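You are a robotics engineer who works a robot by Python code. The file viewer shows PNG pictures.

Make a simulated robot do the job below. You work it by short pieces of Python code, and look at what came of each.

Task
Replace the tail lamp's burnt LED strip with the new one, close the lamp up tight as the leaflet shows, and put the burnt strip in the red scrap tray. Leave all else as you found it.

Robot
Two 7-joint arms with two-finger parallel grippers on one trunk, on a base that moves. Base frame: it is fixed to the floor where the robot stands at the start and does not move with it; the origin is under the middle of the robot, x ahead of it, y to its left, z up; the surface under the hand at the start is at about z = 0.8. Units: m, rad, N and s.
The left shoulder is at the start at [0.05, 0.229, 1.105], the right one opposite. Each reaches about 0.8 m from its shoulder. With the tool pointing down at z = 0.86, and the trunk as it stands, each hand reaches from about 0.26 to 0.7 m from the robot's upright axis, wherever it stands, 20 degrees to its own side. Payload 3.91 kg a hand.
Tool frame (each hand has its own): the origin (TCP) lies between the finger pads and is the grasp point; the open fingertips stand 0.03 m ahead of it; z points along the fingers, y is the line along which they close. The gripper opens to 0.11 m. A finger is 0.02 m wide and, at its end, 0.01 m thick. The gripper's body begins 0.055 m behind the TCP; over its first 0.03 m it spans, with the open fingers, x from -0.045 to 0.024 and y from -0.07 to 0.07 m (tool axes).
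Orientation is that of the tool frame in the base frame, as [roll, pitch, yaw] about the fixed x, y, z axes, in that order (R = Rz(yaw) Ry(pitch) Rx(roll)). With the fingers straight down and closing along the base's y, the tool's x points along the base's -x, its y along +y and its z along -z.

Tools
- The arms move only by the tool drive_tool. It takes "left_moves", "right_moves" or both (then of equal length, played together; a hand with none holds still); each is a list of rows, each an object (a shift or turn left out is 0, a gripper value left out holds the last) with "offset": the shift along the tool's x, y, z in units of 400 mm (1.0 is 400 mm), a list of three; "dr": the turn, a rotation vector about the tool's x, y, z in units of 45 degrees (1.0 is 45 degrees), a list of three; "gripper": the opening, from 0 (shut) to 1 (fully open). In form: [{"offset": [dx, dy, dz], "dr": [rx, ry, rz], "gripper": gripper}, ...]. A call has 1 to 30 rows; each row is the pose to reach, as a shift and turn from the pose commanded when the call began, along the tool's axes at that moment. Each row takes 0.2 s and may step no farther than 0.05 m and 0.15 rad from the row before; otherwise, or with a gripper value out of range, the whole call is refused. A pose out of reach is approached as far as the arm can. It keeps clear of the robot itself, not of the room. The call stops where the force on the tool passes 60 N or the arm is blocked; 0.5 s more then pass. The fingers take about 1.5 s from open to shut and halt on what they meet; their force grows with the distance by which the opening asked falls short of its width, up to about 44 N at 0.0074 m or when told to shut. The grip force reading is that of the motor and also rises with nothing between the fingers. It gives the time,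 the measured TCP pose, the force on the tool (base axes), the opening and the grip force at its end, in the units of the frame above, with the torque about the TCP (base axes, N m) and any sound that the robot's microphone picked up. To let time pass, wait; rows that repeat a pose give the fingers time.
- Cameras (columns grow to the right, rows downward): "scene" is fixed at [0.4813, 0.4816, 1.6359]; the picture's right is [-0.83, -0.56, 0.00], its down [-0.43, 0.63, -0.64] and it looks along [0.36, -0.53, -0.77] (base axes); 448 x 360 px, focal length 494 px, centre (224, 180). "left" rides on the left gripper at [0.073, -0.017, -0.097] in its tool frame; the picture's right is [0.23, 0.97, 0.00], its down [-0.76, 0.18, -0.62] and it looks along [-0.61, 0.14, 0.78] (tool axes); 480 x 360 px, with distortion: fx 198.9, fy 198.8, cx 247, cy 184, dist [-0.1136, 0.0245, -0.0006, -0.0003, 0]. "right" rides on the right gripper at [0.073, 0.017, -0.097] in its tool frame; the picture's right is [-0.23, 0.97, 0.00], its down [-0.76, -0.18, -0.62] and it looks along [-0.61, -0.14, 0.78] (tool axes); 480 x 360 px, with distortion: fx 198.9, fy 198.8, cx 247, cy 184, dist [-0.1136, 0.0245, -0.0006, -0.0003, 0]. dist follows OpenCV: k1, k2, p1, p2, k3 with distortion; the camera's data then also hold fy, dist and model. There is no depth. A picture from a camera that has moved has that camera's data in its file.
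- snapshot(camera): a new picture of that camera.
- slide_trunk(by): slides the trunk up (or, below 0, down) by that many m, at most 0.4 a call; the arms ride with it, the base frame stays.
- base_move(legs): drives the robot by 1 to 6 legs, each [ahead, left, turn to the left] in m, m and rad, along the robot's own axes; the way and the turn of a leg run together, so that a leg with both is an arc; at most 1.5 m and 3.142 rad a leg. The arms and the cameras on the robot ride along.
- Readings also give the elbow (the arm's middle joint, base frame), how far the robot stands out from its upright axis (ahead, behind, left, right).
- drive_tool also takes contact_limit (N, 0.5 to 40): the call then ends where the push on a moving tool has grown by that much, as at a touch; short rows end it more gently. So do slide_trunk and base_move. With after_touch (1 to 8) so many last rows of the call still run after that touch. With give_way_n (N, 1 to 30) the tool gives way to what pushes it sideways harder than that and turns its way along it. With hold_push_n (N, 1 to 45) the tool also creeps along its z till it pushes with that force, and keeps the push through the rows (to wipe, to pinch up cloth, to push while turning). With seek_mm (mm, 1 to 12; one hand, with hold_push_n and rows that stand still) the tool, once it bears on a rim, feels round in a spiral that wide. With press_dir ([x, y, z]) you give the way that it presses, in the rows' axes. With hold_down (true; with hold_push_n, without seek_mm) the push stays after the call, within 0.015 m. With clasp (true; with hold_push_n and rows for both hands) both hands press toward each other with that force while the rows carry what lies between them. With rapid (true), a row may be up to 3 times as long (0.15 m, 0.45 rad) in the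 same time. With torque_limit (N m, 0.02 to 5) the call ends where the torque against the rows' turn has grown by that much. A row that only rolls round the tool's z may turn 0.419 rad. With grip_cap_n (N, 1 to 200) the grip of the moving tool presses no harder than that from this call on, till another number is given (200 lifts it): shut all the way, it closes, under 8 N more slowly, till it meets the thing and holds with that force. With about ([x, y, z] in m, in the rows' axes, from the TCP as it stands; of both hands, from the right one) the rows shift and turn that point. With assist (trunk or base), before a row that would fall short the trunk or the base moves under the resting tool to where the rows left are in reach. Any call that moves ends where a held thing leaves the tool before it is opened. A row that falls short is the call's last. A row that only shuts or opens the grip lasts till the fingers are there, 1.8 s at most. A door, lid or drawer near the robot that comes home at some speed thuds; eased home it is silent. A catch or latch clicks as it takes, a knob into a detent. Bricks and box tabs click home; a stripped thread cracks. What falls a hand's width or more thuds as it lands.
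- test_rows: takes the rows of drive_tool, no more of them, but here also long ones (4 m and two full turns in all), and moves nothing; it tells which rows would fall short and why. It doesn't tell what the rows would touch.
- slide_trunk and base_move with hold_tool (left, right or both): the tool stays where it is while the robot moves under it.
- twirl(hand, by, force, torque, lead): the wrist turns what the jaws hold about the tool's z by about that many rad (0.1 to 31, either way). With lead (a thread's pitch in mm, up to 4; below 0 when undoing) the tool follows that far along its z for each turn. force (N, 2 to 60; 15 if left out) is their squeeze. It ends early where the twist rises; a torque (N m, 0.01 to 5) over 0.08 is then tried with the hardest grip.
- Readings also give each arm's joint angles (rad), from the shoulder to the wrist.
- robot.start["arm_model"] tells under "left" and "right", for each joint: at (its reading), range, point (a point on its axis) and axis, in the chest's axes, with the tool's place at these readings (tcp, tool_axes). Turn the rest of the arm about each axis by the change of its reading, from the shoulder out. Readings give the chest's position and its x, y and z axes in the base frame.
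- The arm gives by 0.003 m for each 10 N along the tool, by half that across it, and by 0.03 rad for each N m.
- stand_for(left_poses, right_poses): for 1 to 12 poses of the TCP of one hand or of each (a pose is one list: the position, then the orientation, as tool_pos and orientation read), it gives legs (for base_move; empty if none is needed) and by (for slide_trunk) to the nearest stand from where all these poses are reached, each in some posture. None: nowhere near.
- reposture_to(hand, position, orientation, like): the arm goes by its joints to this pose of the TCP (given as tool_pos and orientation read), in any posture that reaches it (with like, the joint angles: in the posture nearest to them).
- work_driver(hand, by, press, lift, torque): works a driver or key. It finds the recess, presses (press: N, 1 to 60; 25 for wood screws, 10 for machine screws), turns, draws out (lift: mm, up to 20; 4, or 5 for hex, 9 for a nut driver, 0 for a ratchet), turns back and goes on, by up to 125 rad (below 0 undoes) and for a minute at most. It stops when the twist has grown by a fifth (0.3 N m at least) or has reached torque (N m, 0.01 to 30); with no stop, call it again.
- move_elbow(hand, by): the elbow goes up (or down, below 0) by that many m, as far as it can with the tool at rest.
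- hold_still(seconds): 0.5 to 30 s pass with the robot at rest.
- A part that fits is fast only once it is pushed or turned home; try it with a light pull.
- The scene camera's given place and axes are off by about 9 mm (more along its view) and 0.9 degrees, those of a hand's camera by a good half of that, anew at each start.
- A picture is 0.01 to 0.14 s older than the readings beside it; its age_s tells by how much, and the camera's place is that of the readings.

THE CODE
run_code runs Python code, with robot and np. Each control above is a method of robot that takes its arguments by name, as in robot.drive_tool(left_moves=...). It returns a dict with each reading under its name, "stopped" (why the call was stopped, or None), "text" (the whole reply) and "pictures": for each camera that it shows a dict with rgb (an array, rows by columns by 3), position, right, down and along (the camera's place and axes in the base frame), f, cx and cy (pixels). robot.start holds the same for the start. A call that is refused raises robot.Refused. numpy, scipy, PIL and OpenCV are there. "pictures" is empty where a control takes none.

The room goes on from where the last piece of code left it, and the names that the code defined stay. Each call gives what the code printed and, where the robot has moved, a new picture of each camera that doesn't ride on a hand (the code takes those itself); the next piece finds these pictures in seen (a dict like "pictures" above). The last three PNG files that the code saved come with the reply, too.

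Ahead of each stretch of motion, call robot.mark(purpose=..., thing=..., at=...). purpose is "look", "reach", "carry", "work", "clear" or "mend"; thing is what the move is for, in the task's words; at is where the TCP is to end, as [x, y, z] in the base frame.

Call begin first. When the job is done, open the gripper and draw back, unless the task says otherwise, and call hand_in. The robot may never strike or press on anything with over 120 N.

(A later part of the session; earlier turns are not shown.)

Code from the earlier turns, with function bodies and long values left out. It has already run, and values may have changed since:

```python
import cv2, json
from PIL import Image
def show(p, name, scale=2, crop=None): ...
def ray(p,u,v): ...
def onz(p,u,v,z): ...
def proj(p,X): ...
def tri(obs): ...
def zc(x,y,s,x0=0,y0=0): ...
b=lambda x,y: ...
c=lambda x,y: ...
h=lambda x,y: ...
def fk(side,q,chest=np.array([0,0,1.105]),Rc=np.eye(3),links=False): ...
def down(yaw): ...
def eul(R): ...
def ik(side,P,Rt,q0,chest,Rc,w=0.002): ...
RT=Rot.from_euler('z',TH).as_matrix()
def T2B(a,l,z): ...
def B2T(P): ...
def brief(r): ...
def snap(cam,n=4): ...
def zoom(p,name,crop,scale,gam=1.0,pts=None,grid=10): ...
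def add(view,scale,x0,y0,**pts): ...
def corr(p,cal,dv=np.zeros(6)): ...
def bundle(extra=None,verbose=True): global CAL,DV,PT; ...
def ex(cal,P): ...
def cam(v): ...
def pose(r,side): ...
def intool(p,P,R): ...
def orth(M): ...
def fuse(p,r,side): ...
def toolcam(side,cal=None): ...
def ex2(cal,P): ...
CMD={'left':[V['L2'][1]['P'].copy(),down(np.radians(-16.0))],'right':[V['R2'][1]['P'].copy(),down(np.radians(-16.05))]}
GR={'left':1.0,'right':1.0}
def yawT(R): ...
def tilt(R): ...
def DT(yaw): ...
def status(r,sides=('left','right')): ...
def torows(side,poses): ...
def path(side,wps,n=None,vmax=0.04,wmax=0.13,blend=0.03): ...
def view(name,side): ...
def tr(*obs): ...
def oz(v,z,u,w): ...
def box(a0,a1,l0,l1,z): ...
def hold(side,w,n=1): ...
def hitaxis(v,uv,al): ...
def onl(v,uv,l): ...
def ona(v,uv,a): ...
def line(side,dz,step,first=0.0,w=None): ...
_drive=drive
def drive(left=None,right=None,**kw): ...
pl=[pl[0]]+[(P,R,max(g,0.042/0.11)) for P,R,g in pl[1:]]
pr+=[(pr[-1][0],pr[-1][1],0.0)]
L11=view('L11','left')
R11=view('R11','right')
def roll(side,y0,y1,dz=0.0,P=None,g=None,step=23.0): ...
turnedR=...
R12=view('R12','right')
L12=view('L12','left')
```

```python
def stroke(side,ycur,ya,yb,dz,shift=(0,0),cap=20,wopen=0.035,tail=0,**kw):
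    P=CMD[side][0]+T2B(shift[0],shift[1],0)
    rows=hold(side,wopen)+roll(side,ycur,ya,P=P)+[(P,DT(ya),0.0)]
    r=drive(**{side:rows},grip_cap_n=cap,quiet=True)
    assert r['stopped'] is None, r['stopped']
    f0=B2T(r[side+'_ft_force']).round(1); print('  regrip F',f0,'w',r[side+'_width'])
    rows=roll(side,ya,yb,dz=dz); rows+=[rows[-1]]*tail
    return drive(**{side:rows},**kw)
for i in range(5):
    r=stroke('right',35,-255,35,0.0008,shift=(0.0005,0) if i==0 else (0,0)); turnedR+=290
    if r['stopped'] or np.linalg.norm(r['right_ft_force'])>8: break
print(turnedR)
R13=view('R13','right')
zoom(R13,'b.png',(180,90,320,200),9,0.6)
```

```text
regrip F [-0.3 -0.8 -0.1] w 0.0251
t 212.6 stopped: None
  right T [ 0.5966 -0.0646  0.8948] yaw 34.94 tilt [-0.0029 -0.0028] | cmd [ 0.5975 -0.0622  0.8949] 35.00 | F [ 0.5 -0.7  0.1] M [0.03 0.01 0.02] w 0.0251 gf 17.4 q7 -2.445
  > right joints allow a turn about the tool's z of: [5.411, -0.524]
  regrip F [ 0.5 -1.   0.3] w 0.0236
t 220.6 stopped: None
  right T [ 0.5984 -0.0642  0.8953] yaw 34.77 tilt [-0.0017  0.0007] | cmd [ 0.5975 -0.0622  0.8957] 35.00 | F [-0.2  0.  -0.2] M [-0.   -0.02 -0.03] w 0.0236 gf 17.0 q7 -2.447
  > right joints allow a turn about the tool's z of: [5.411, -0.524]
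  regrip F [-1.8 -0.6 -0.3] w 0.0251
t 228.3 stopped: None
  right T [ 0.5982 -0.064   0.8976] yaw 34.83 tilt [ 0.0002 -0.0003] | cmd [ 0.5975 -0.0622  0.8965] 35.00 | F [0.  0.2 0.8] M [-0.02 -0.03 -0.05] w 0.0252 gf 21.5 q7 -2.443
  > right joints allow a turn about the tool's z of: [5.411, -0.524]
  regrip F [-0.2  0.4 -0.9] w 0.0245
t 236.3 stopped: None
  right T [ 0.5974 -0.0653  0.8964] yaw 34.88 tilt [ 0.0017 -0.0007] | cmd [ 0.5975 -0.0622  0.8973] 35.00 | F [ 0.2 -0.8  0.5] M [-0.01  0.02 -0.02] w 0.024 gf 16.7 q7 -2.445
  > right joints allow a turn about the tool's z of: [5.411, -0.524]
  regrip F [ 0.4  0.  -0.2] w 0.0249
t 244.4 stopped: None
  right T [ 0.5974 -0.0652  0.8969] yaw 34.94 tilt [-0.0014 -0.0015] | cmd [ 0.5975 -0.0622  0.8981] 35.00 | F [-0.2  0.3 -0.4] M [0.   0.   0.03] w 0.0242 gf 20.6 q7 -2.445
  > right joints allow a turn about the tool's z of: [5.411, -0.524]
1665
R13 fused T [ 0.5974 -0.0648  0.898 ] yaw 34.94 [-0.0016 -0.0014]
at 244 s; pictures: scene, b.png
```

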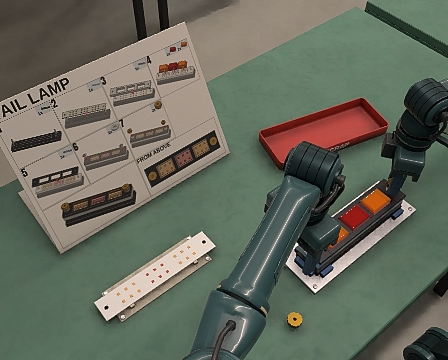

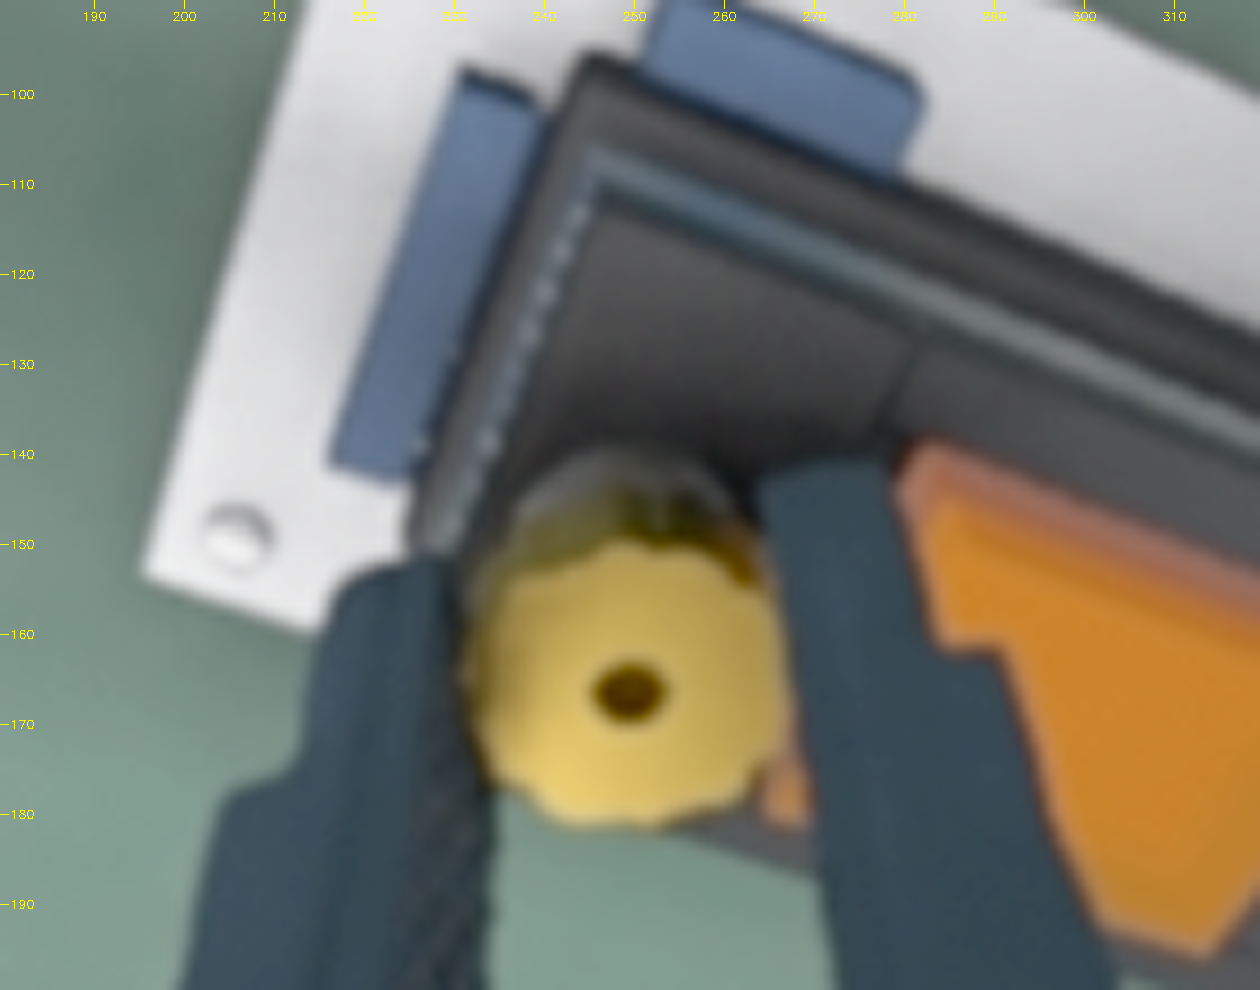

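```python
r=stroke('right',35,-255,35,0.002,tail=3); turnedR+=290
R14=view('R14','right')
zoom(R14,'b.png',(180,90,320,200),9,0.6)
```

```text
regrip F [ 0.1 -0.2 -1.1] w 0.025
t 252.7 stopped: None
  right T [ 0.5976 -0.0643  0.9012] yaw 34.94 tilt [ 0.0004 -0.0041] | cmd [ 0.5975 -0.0622  0.9001] 35.00 | F [-0.7  0.6 -0.7] M [ 0.01  0.   -0.02] w 0.025 gf 17.5 q7 -2.447
  > left_mean force: [-0.05, 0.1, -0.01]
  > right_mean force: [-0.28, -0.3, -0.03]
  > right joints allow a turn about the tool's z of: [5.411, -0.524]
R14 fused T [ 0.5981 -0.0644  0.901 ] yaw 34.94 [ 0.0007 -0.003 ]
at 253 s; pictures: scene, b.png
```

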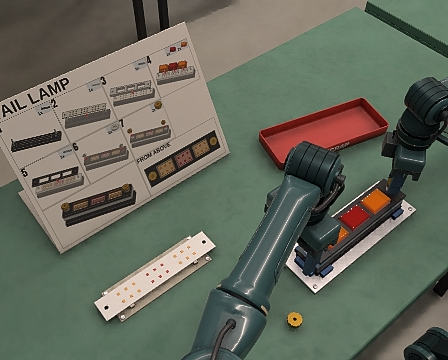

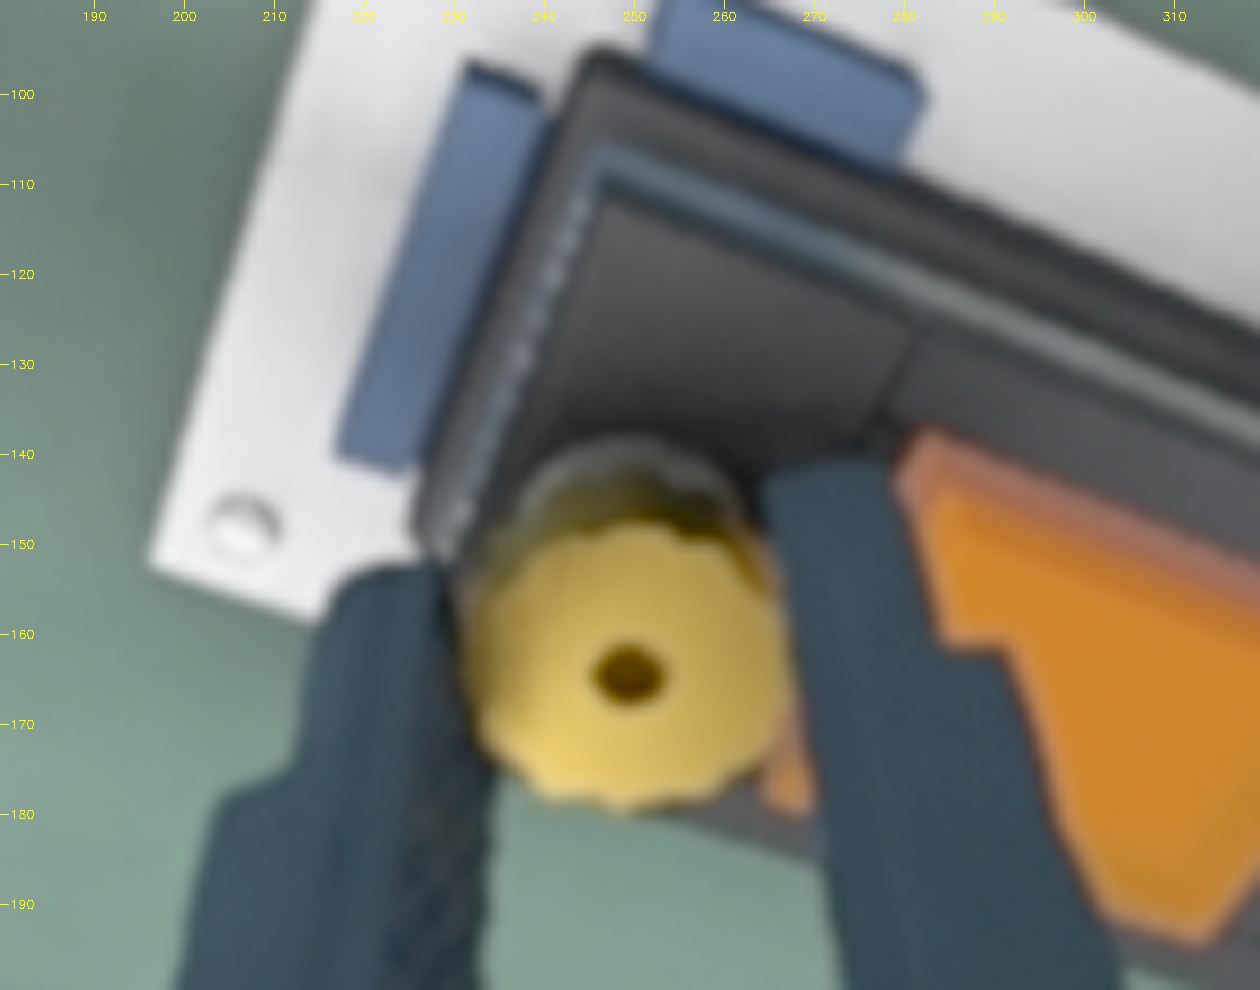

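```python
robot.mark(purpose='carry',thing='right thumb nut',at=list(T2B(0.52,-0.17,0.838)))
rows=line('right',0.005,0.001); rows+=[rows[-1]]*2
r=drive(right=rows,contact_limit=2.5)
R15=view('R15','right')
zoom(R15,'b.png',(180,90,320,200),9,0.6)
```

```text
t 254.3 stopped: None
  right T [ 0.5977 -0.0643  0.9055] yaw 34.88 tilt [-0.0007 -0.0025] | cmd [ 0.5975 -0.0622  0.9051] 35.00 | F [ 0.3 -0.8 -0.7] M [-0.05  0.02 -0.03] w 0.025 gf 17.0 q7 -2.445
  > left_mean force: [-0.03, -0.21, 0.0]
  > right_mean force: [0.01, 0.35, -0.51]
  > right joints allow a turn about the tool's z of: [5.411, -0.524]
R15 fused T [ 0.5982 -0.0643  0.9055] yaw 34.91 [ 0.0002 -0.0023]
at 254 s; pictures: scene, b.png
```

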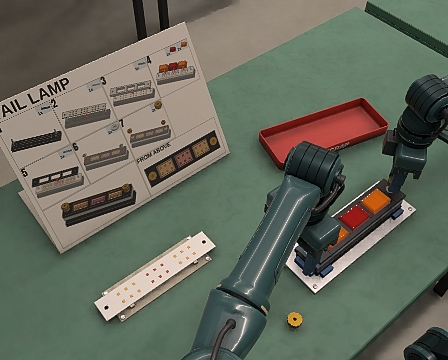

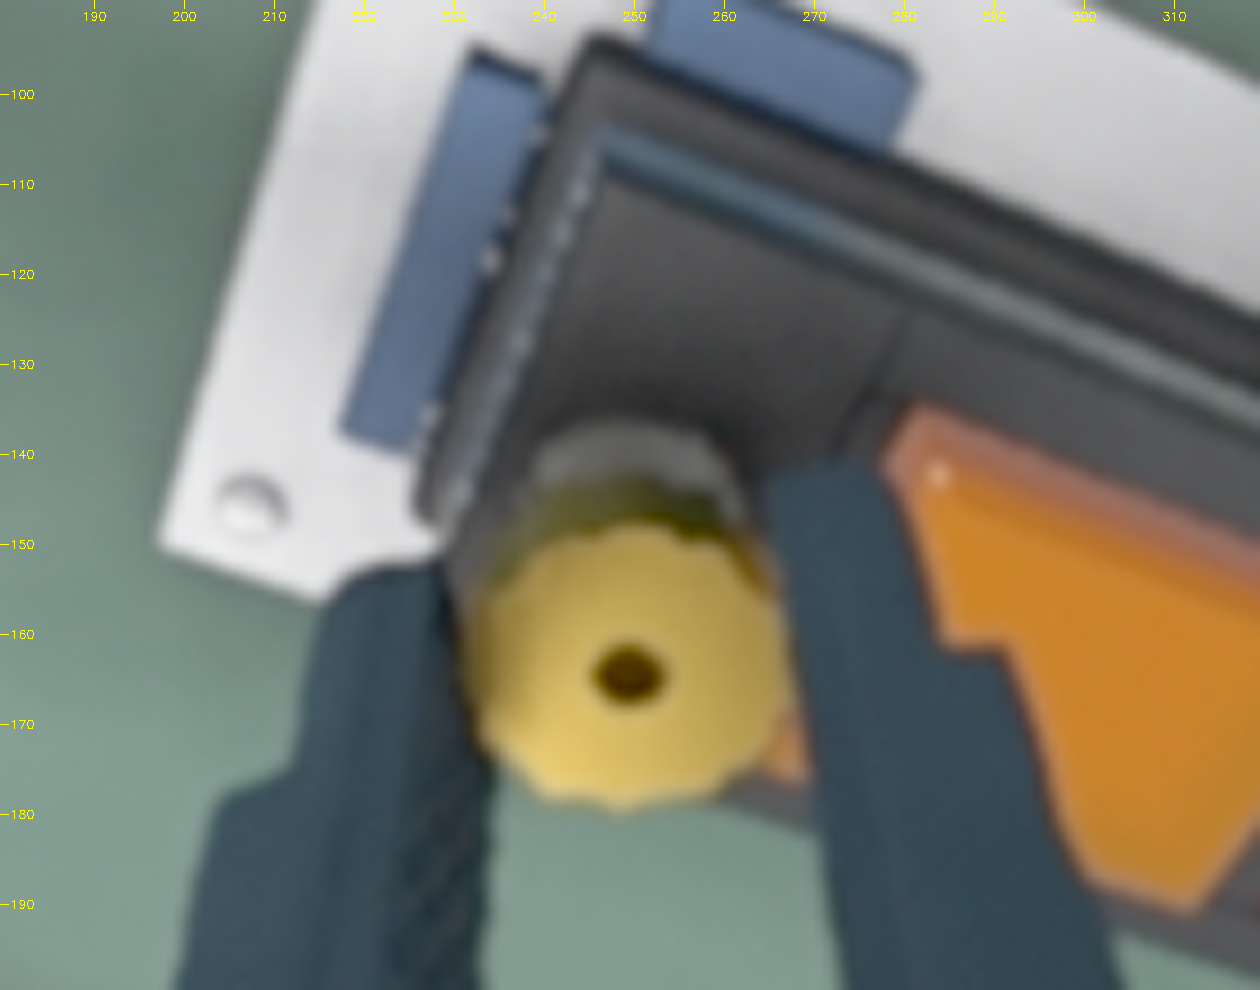

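```python
def resync(side,p):
    CMD[side][0]=p['P'].copy()
resync('right',R15)
print('nutR top in tool',onz(toolcam('right'),*zc(630,677,9,180,90),0.0226))
p0=B2T(CMD['right'][0])
pr=path('right',[((p0[0],p0[1],0.93),DT(30),None),((0.56,-0.15,0.925),DT(-25),None),((0.53,-0.215,0.885),DT(-70),None),((0.53,-0.215,0.848),DT(-90),None)],n=22,blend=0.02)
pl=hold('left',None,8)+path('left',[((0.598,0.07,0.945),DT(90),0.078),((0.598,0.0455,0.915),DT(90),0.078)],n=14)
r=drive(left=pl,right=pr)
r=drive(right=line('right',-0.016,0.0012,first=-0.004),contact_limit=2.5)
L16=view('L16','left')
zoom(L16,'a.png',(130,0,390,230),5,0.7,grid=20)
```

```text
nutR top in tool [-0.0011 -0.0002  0.0226]
t 259.1 stopped: None
  left T [0.5972 0.0444 0.9153] yaw 89.89 tilt [ 0.0006 -0.001 ] | cmd [0.598  0.0455 0.915 ] 90.00 | F [-0.6  0.2  0.7] M [-0.   -0.02  0.  ] w 0.0775 gf 0.0 q7 -0.113
  right T [ 0.5299 -0.2158  0.848 ] yaw -90.20 tilt [-0.0026 -0.002 ] | cmd [ 0.53  -0.215  0.848] -90.00 | F [-0.2 -0.6 -1.3] M [-0.01 -0.01  0.01] w 0.025 gf 16.8 q7 -0.52
  > left joints allow a turn about the tool's z of: [2.793, -3.142]
  > right joints allow a turn about the tool's z of: [3.491, -2.443]
t 261.6 stopped: stopped in row 10 (right hand): the force on the tool changed by as much as was asked; the commanded pose now lies on the row's line, as far along as the tool got
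  right T [ 0.5298 -0.2139  0.8357] yaw -90.20 tilt [-0.0016 -0.001 ] | cmd [ 0.5298 -0.2139  0.8357] -90.00 | F [ 0.6  0.1 -0.7] M [-0.    0.01  0.03] w 0.025 gf 17.1 q7 -0.517
  > right joints allow a turn about the tool's z of: [3.491, -2.443]
  > stopped in row 10 (right hand): the force on the tool changed by as much as was asked; the commanded pose now lies on the row's line, as far along as the tool got
L16 fused T [0.5966 0.0449 0.916 ] yaw 89.91 [ 0.0006 -0.0005]
at 262 s; pictures: scene, a.png
```

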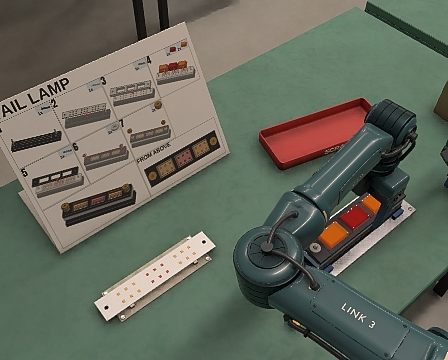

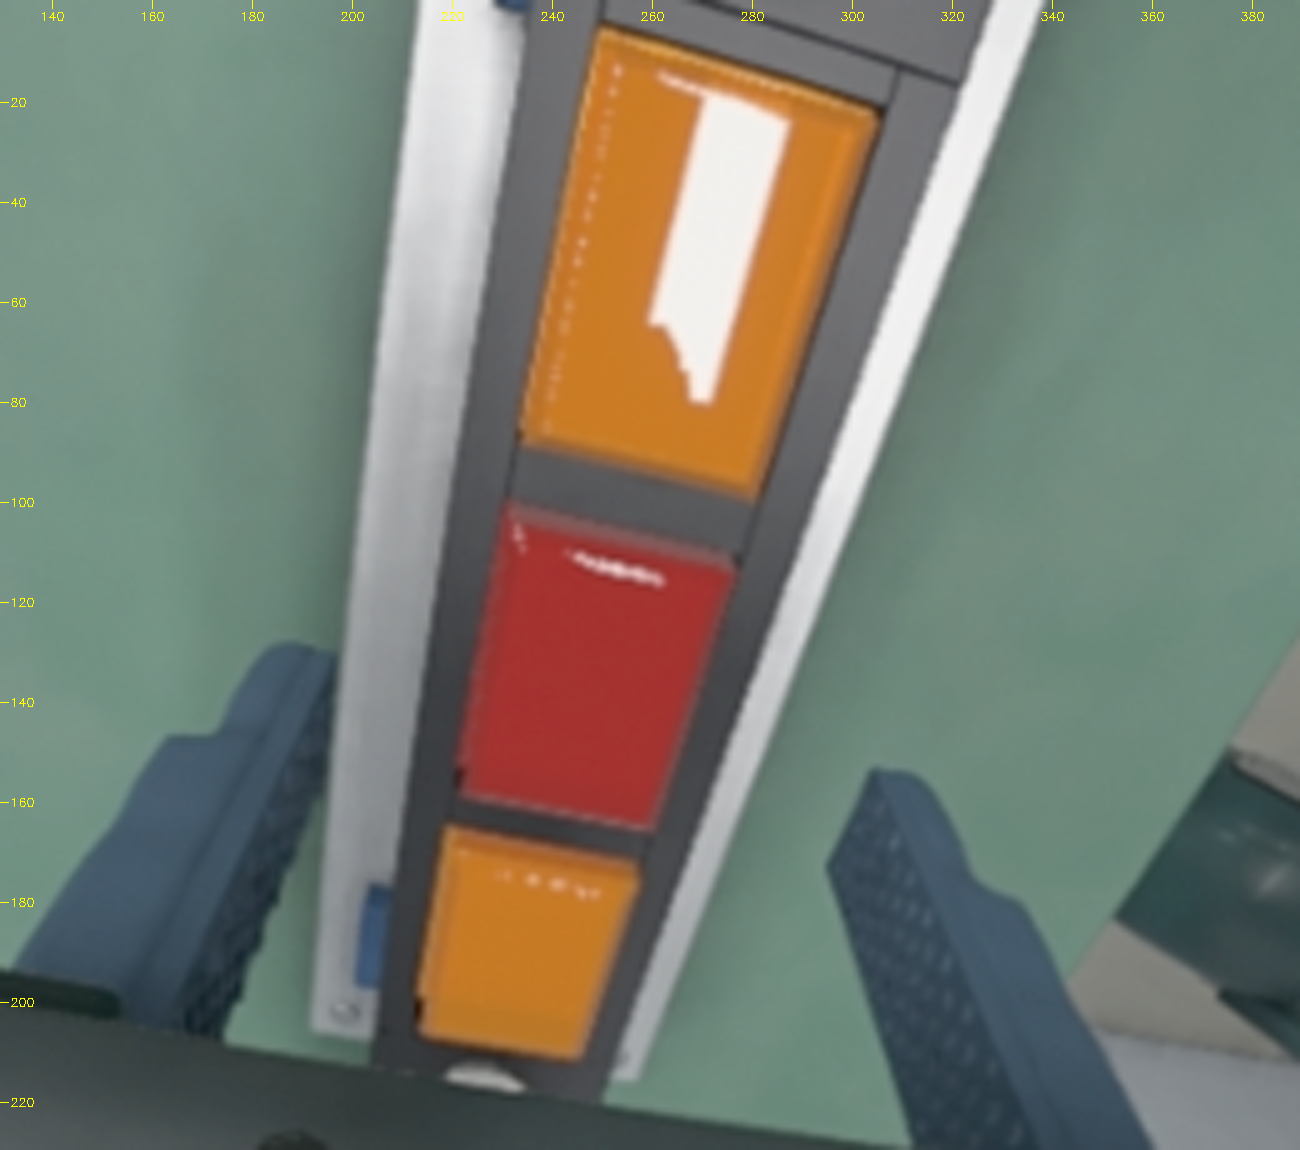

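```python
NUTR_PARK=(B2T(CMD['right'][0]).copy(),-90)
def rect(c,z,a0,a1,l0,l1,res=0.0002,gam=0.7,name=None,marks=None,frame='T',raw=False):
    """top view: columns run from l1 (left) to l0, rows from a1 (far) to a0"""
    if isinstance(c,str): c=cam(c)
    ls=np.arange(l1,l0,-res); As=np.arange(a1,a0,-res)
    A,Lg=np.meshgrid(As,ls,indexing='ij')
    X=np.stack([A.ravel(),Lg.ravel(),np.full(A.size,z)],1)
    if frame=='T': X=X@RT.T
    uv=proj(c,X).reshape(A.shape+(2,)).astype(np.float32)
    im=cv2.remap(c['rgb'],uv[...,0],uv[...,1],cv2.INTER_CUBIC)
    if raw: return im,As,ls
    im=np.ascontiguousarray((255*(im/255.)**gam).astype(np.uint8))
    for l in np.arange(np.ceil(l0*100),np.floor(l1*100)+1)/100:
        x=int(round((l1-l)/res)); cv2.line(im,(x,0),(x,8),(255,255,0),1); cv2.putText(im,'%d'%round(l*1000),(x-12,20),0,0.38,(255,255,0),1)
    for a in np.arange(np.ceil(a0*100),np.floor(a1*100)+1)/100:
        y=int(round((a1-a)/res)); cv2.line(im,(0,y),(8,y),(255,255,0),1); cv2.putText(im,'%d'%round(a*1000),(10,y+4),0,0.38,(255,255,0),1)
    for m in (marks or []):
        cv2.drawMarker(im,(int(round((l1-m[1])/res)),int(round((a1-m[0])/res))),(0,255,255),cv2.MARKER_CROSS,9,1)
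    if name: Image.fromarray(im).save(name)
    return im
def edge(c,z,l,a0,a1,frame='T',w=0.002):
    im,As,ls=rect(c,z,a0,a1,l-w,l+w,res=0.0001,raw=True,frame=frame)
    g=cv2.GaussianBlur(im.astype(np.float32),(0,0),3).mean(1); d=np.linalg.norm(np.gradient(g,axis=0),axis=1); d[:4]=0;d[-4:]=0
    i=np.argmax(d); m=(d>0.6*d[i])&(abs(np.arange(len(d))-i)<12); return float((As[m]*d[m]).sum()/d[m].sum())
rect('L16',0.853,0.54,0.66,-0.09,0.18,name='a.png')
for l in (-0.045,-0.02,0.01,0.044,0.07,0.1):
    e0,e1=edge('L16',0.853,l,0.565,0.576),edge('L16',0.853,l,0.620,0.632); print(l,round(e0,4),round(e1,4),round((e0+e1)/2,4),round(e1-e0,4))
a=rect('L12',0.853,0.56,0.64,0.125,0.185,res=0.0001);b_=rect('R15',0.853,0.56,0.64,-0.095,-0.035,res=0.0001)
Image.fromarray(np.hstack([a,b_])).save('b.png')
```

```text
-0.045 0.5696 0.6257 0.5976 0.0562
-0.02 0.5698 0.6264 0.5981 0.0566
0.01 0.5699 0.6263 0.5981 0.0564
0.044 0.5701 0.6263 0.5982 0.0562
0.07 0.57 0.6263 0.5982 0.0563
0.1 0.5702 0.631 0.6006 0.0608
at 262 s; pictures: a.png, b.png
```

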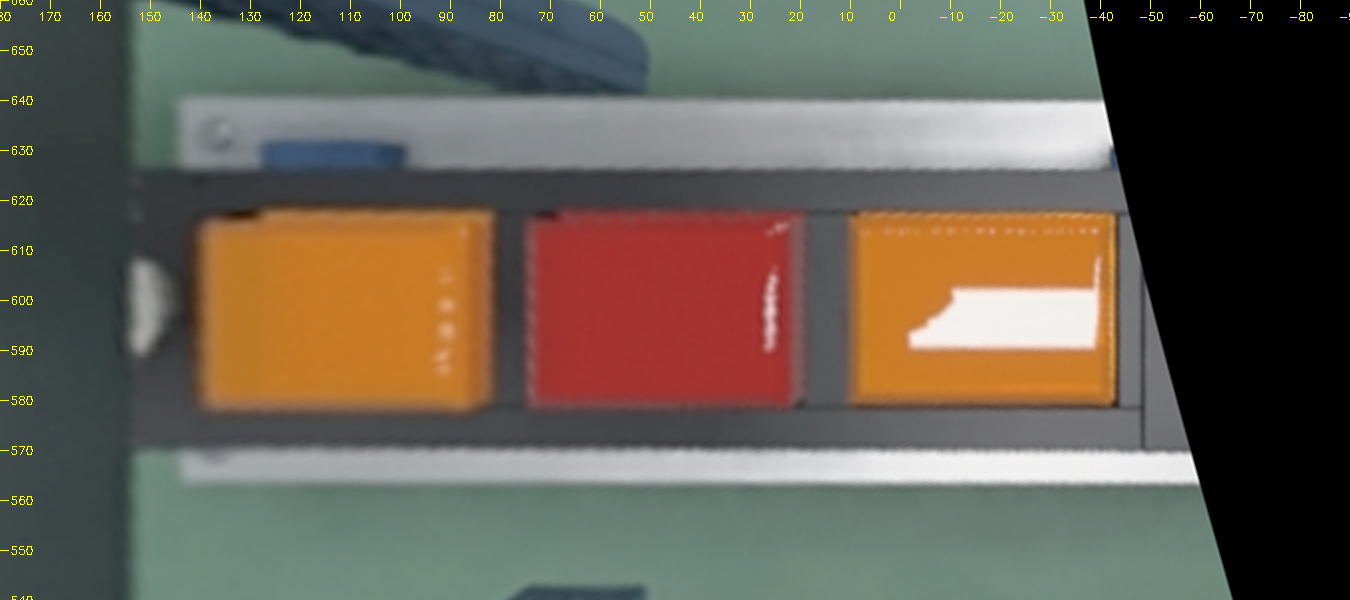

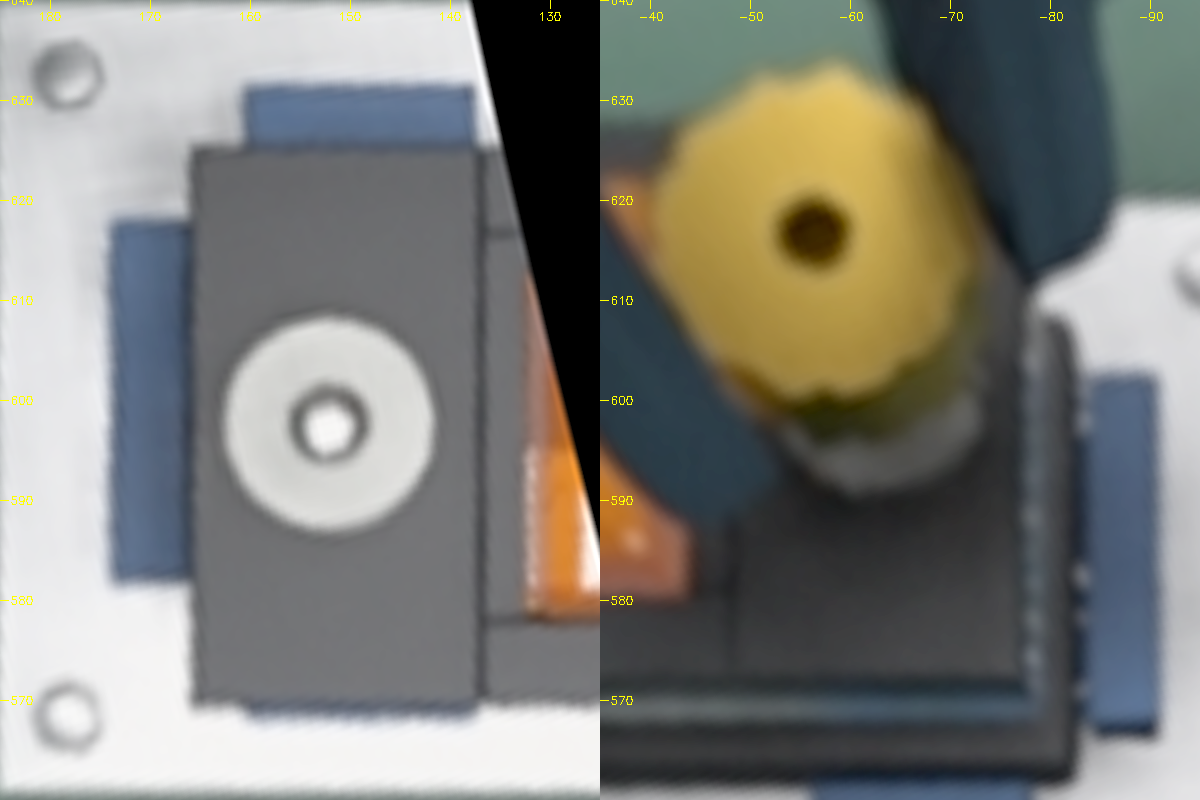

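```python
robot.mark(purpose='clear',thing='right thumb nut',at=list(T2B(0.54,-0.215,0.90)))
pr=hold('right',0.042,1); GR['right']=0.042/0.11
pr+=path('right',[((0.53,-0.214,0.875),None,0.042),((0.545,-0.214,0.90),None,0.07)],n=5)
r=drive(right=pr)
robot.mark(purpose='reach',thing='bezel',at=list(T2B(0.598,0.044,0.878)))
pl=path('left',[((0.5993,0.0448,0.8775),DT(90.05),0.068)],n=5)
r=drive(left=pl)
L17=view('L17','left')
r=drive(left=hold('left',0.0),grip_cap_n=25)
L18=view('L18','left')
a=rect('L17',0.853,0.55,0.65,-0.06,0.14);b_=rect('L18',0.853,0.55,0.65,-0.06,0.14)
Image.fromarray(np.vstack([a,b_])).save('a.png')
zoom(L18,'b.png',(130,0,390,230),5,0.7,grid=20)
```

```text
t 263.4 stopped: None
  right T [ 0.5441 -0.2131  0.8999] yaw -90.09 tilt [ 0.0016 -0.    ] | cmd [ 0.545 -0.214  0.9  ] -90.00 | F [ 0.1 -1.5  0. ] M [-0.01 -0.01  0.03] w 0.07 gf 0.1 q7 -0.541
  > right joints allow a turn about the tool's z of: [3.491, -2.443]
t 265.2 stopped: None
  left T [0.5982 0.0456 0.8775] yaw 89.77 tilt [-0.0006 -0.001 ] | cmd [0.5993 0.0448 0.8775] 90.05 | F [-0.2  0.7 -0.4] M [0.01 0.01 0.04] w 0.068 gf 0.1 q7 -0.127
  > left joints allow a turn about the tool's z of: [2.793, -3.142]
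L17 fused T [0.5988 0.0452 0.8777] yaw 89.86 [-0.0003 -0.0015]
t 266.5 stopped: None
  left T [0.5981 0.0454 0.8776] yaw 89.77 tilt [-0.0006 -0.001 ] | cmd [0.5993 0.0448 0.8775] 90.05 | F [-0.3  0.4 -0.4] M [ 0.02 -0.01  0.04] w 0.0552 gf 25.8 q7 -0.127
  > left_mean force: [0.22, -0.16, -0.1]
  > right_mean force: [-0.27, -0.04, 0.1]
  > left joints allow a turn about the tool's z of: [2.793, -3.142]
L18 fused T [0.5987 0.0451 0.8778] yaw 89.86 [-0.0004 -0.0014]
at 267 s; pictures: scene, a.png, b.png
```

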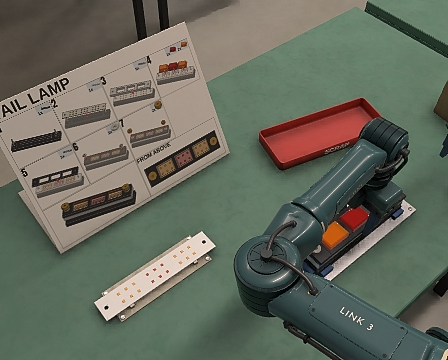

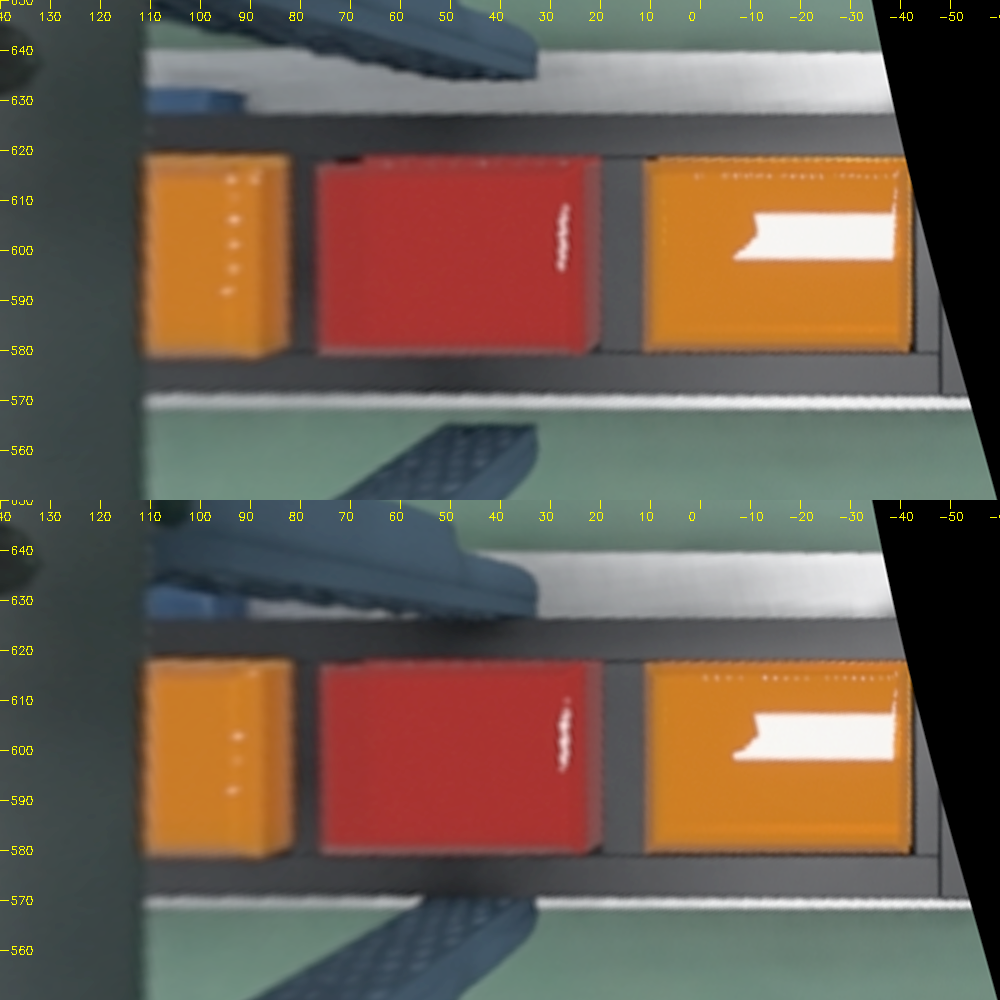

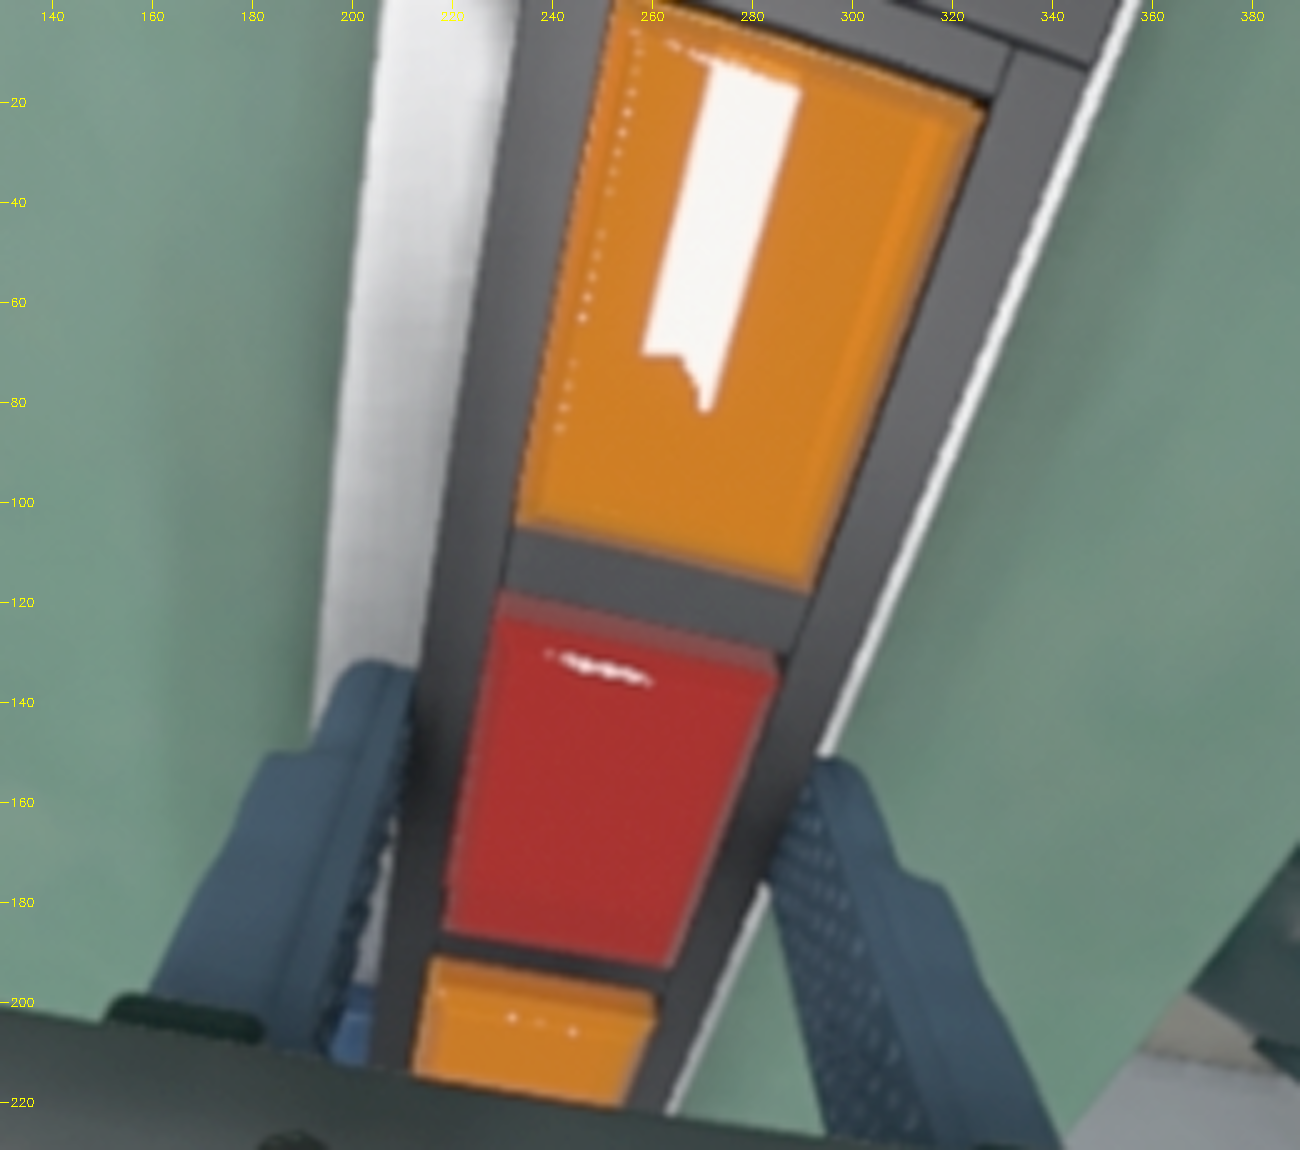

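```python
BEZ_SEAT=dict(cmd=[CMD['left'][0].copy(),CMD['left'][1].copy()],meas=(L18['P'].copy(),L18['R'].copy()))
robot.mark(purpose='carry',thing='bezel with washers',at=list(T2B(0.635,0.36,0.83)))
P,R=CMD['left']
rows=[(P+np.array([0,0,d]),R,None) for d in (0.001,0.003,0.005,0.0075,0.010,0.013,0.017,0.021,0.024,0.025)]
r=drive(left=rows,contact_limit=6)
L19=view('L19','left'); S19=snap('scene')
zoom(L19,'b.png',(130,0,390,230),5,0.7,grid=20)
zoom(S19,'a.png',(280,160,420,290),8,0.6)
```

```text
t 269.0 stopped: None
  left T [0.5979 0.0442 0.9033] yaw 89.77 tilt [-0.0006 -0.001 ] | cmd [0.5993 0.0448 0.9025] 90.05 | F [-0.5  0.2  0.1] M [-0.01 -0.02  0.01] w 0.0552 gf 25.8 q7 -0.122
  > left joints allow a turn about the tool's z of: [2.793, -3.142]
L19 fused T [0.5985 0.0435 0.9033] yaw 89.85 [-0.0017 -0.0015]
at 269 s; pictures: scene, b.png, a.png
```

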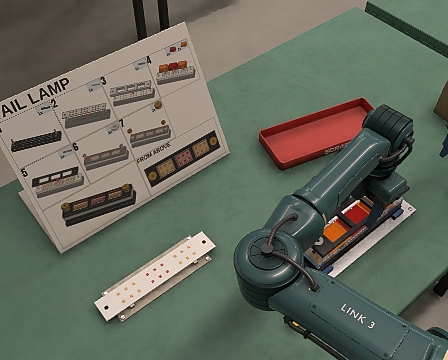

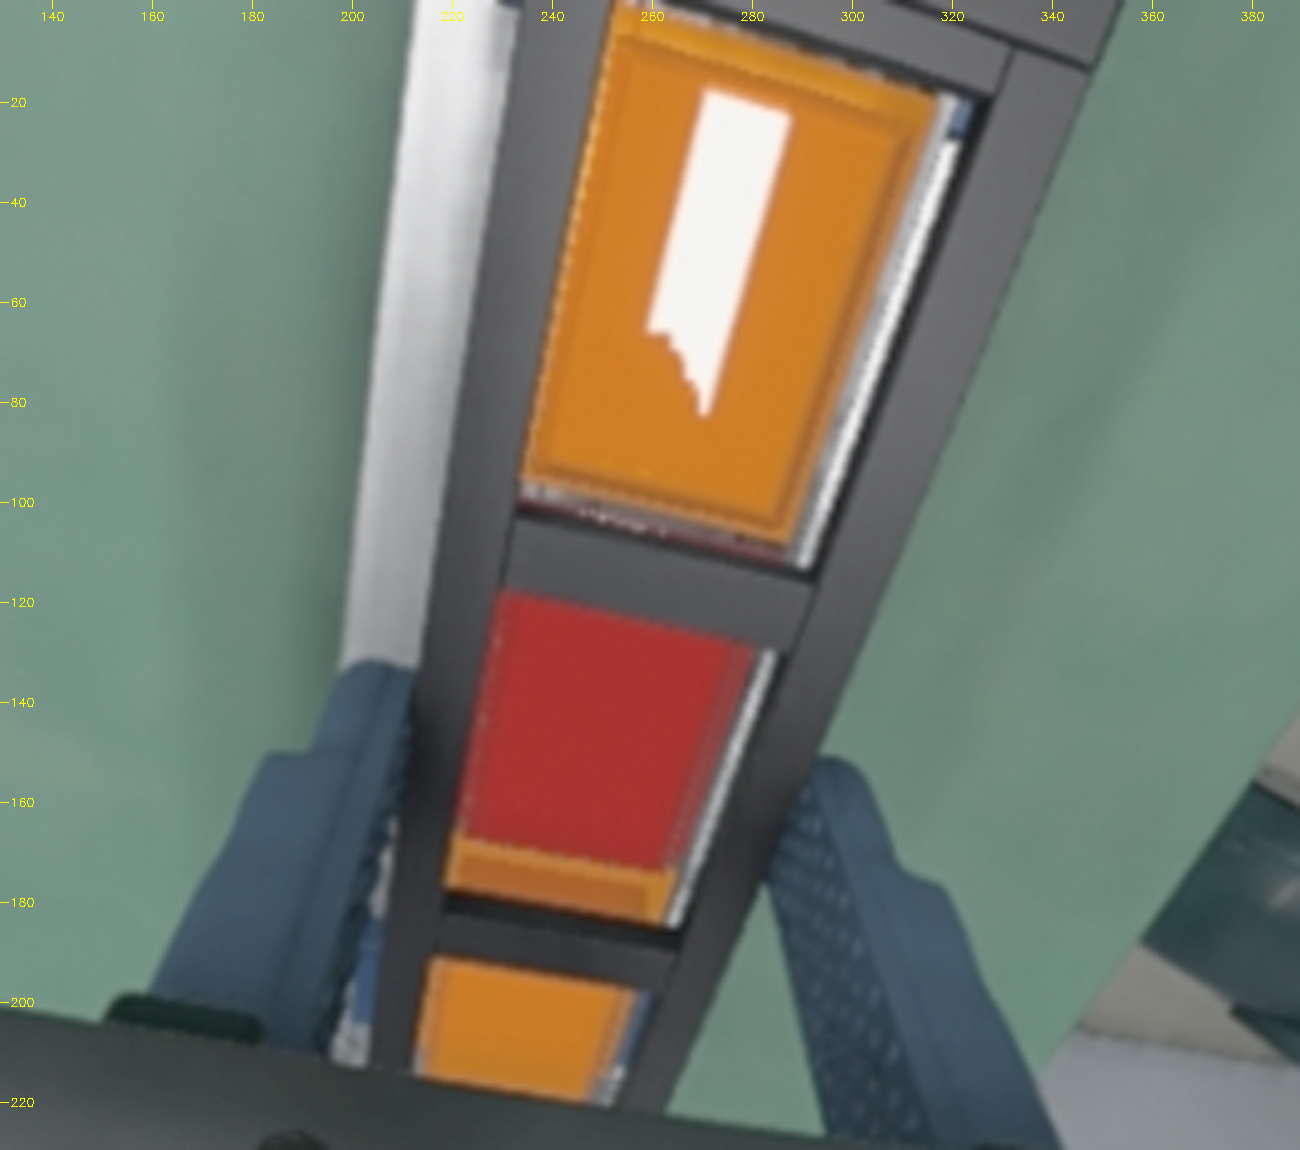

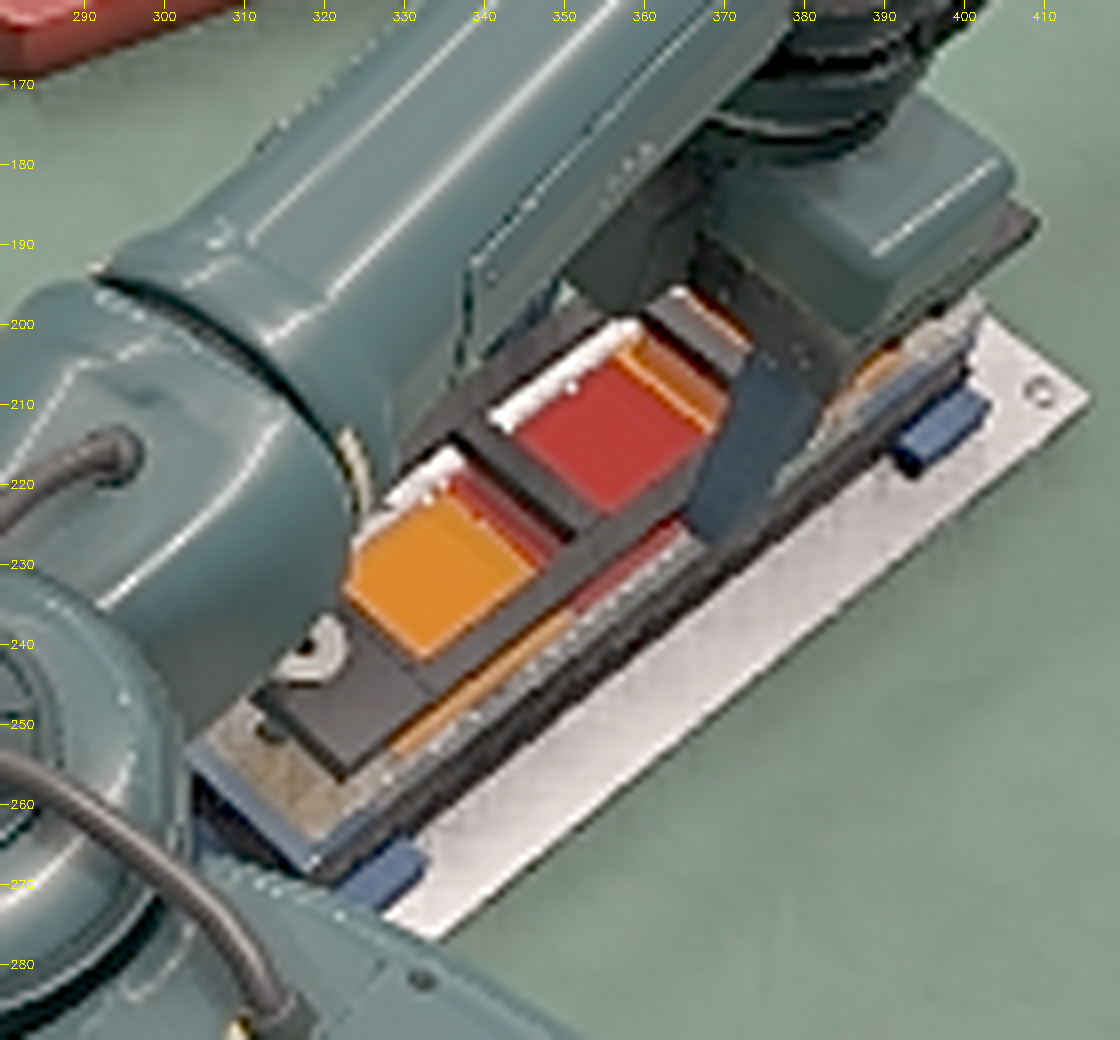

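```python
pl=path('left',[((0.60,0.06,0.908),None,None),((0.63,0.33,0.90),None,None),((0.63,0.35,0.875),None,None),((0.63,0.35,0.84),None,None)],n=22,blend=0.025)
pr=hold('right',None,6)+path('right',[((0.57,-0.15,0.935),None,0.075),((0.598,0.02,0.935),None,0.075),((0.598,0.044,0.915),None,0.075)],n=16)
r=drive(left=pl,right=pr)
r=drive(left=line('left',-0.017,0.0012,first=-0.004),contact_limit=3)
R20=view('R20','right'); L20=view('L20','left')
zoom(R20,'a.png',(110,0,370,230),5,0.7,grid=20)
zoom(L20,'b.png',(0,0,480,240),3,0.7,grid=20)
```

```text
t 273.7 stopped: None
  left T [0.6281 0.3489 0.84  ] yaw 89.77 tilt [-0.0006 -0.001 ] | cmd [0.63 0.35 0.84] 90.05 | F [-0.2 -0.6 -0.4] M [ 0.01 -0.05  0.  ] w 0.0552 gf 25.9 q7 -0.812
  right T [0.5979 0.0442 0.9145] yaw -90.09 tilt [ 0.0016 -0.002 ] | cmd [0.598 0.044 0.915] -90.00 | F [ 0.7 -0.5 -0.1] M [ 0.03 -0.01  0.  ] w 0.0739 gf 0.1 q7 -0.12
  > left joints allow a turn about the tool's z of: [2.094, -3.84]
  > right joints allow a turn about the tool's z of: [3.142, -2.793]
t 275.8 stopped: stopped in row 8 (left hand): the force on the tool changed by as much as was asked; the commanded pose now lies on the row's line, as far along as the tool got
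  left T [0.6298 0.3505 0.8296] yaw 89.77 tilt [ 0.0006 -0.    ] | cmd [0.6298 0.3505 0.8296] 90.05 | F [0.8 0.2 0.1] M [ 0.01 -0.03  0.01] w 0.0552 gf 25.7 q7 -0.812
  > left joints allow a turn about the tool's z of: [2.094, -3.84]
  > stopped in row 8 (left hand): the force on the tool changed by as much as was asked; the commanded pose now lies on the row's line, as far along as the tool got
R20 fused T [0.5988 0.0439 0.9148] yaw -90.07 [0.0013 0.0007]
L20 fused T [0.6292 0.3498 0.8304] yaw 89.85 [-0.0005 -0.0004]
at 276 s; pictures: scene, a.png, b.png
```

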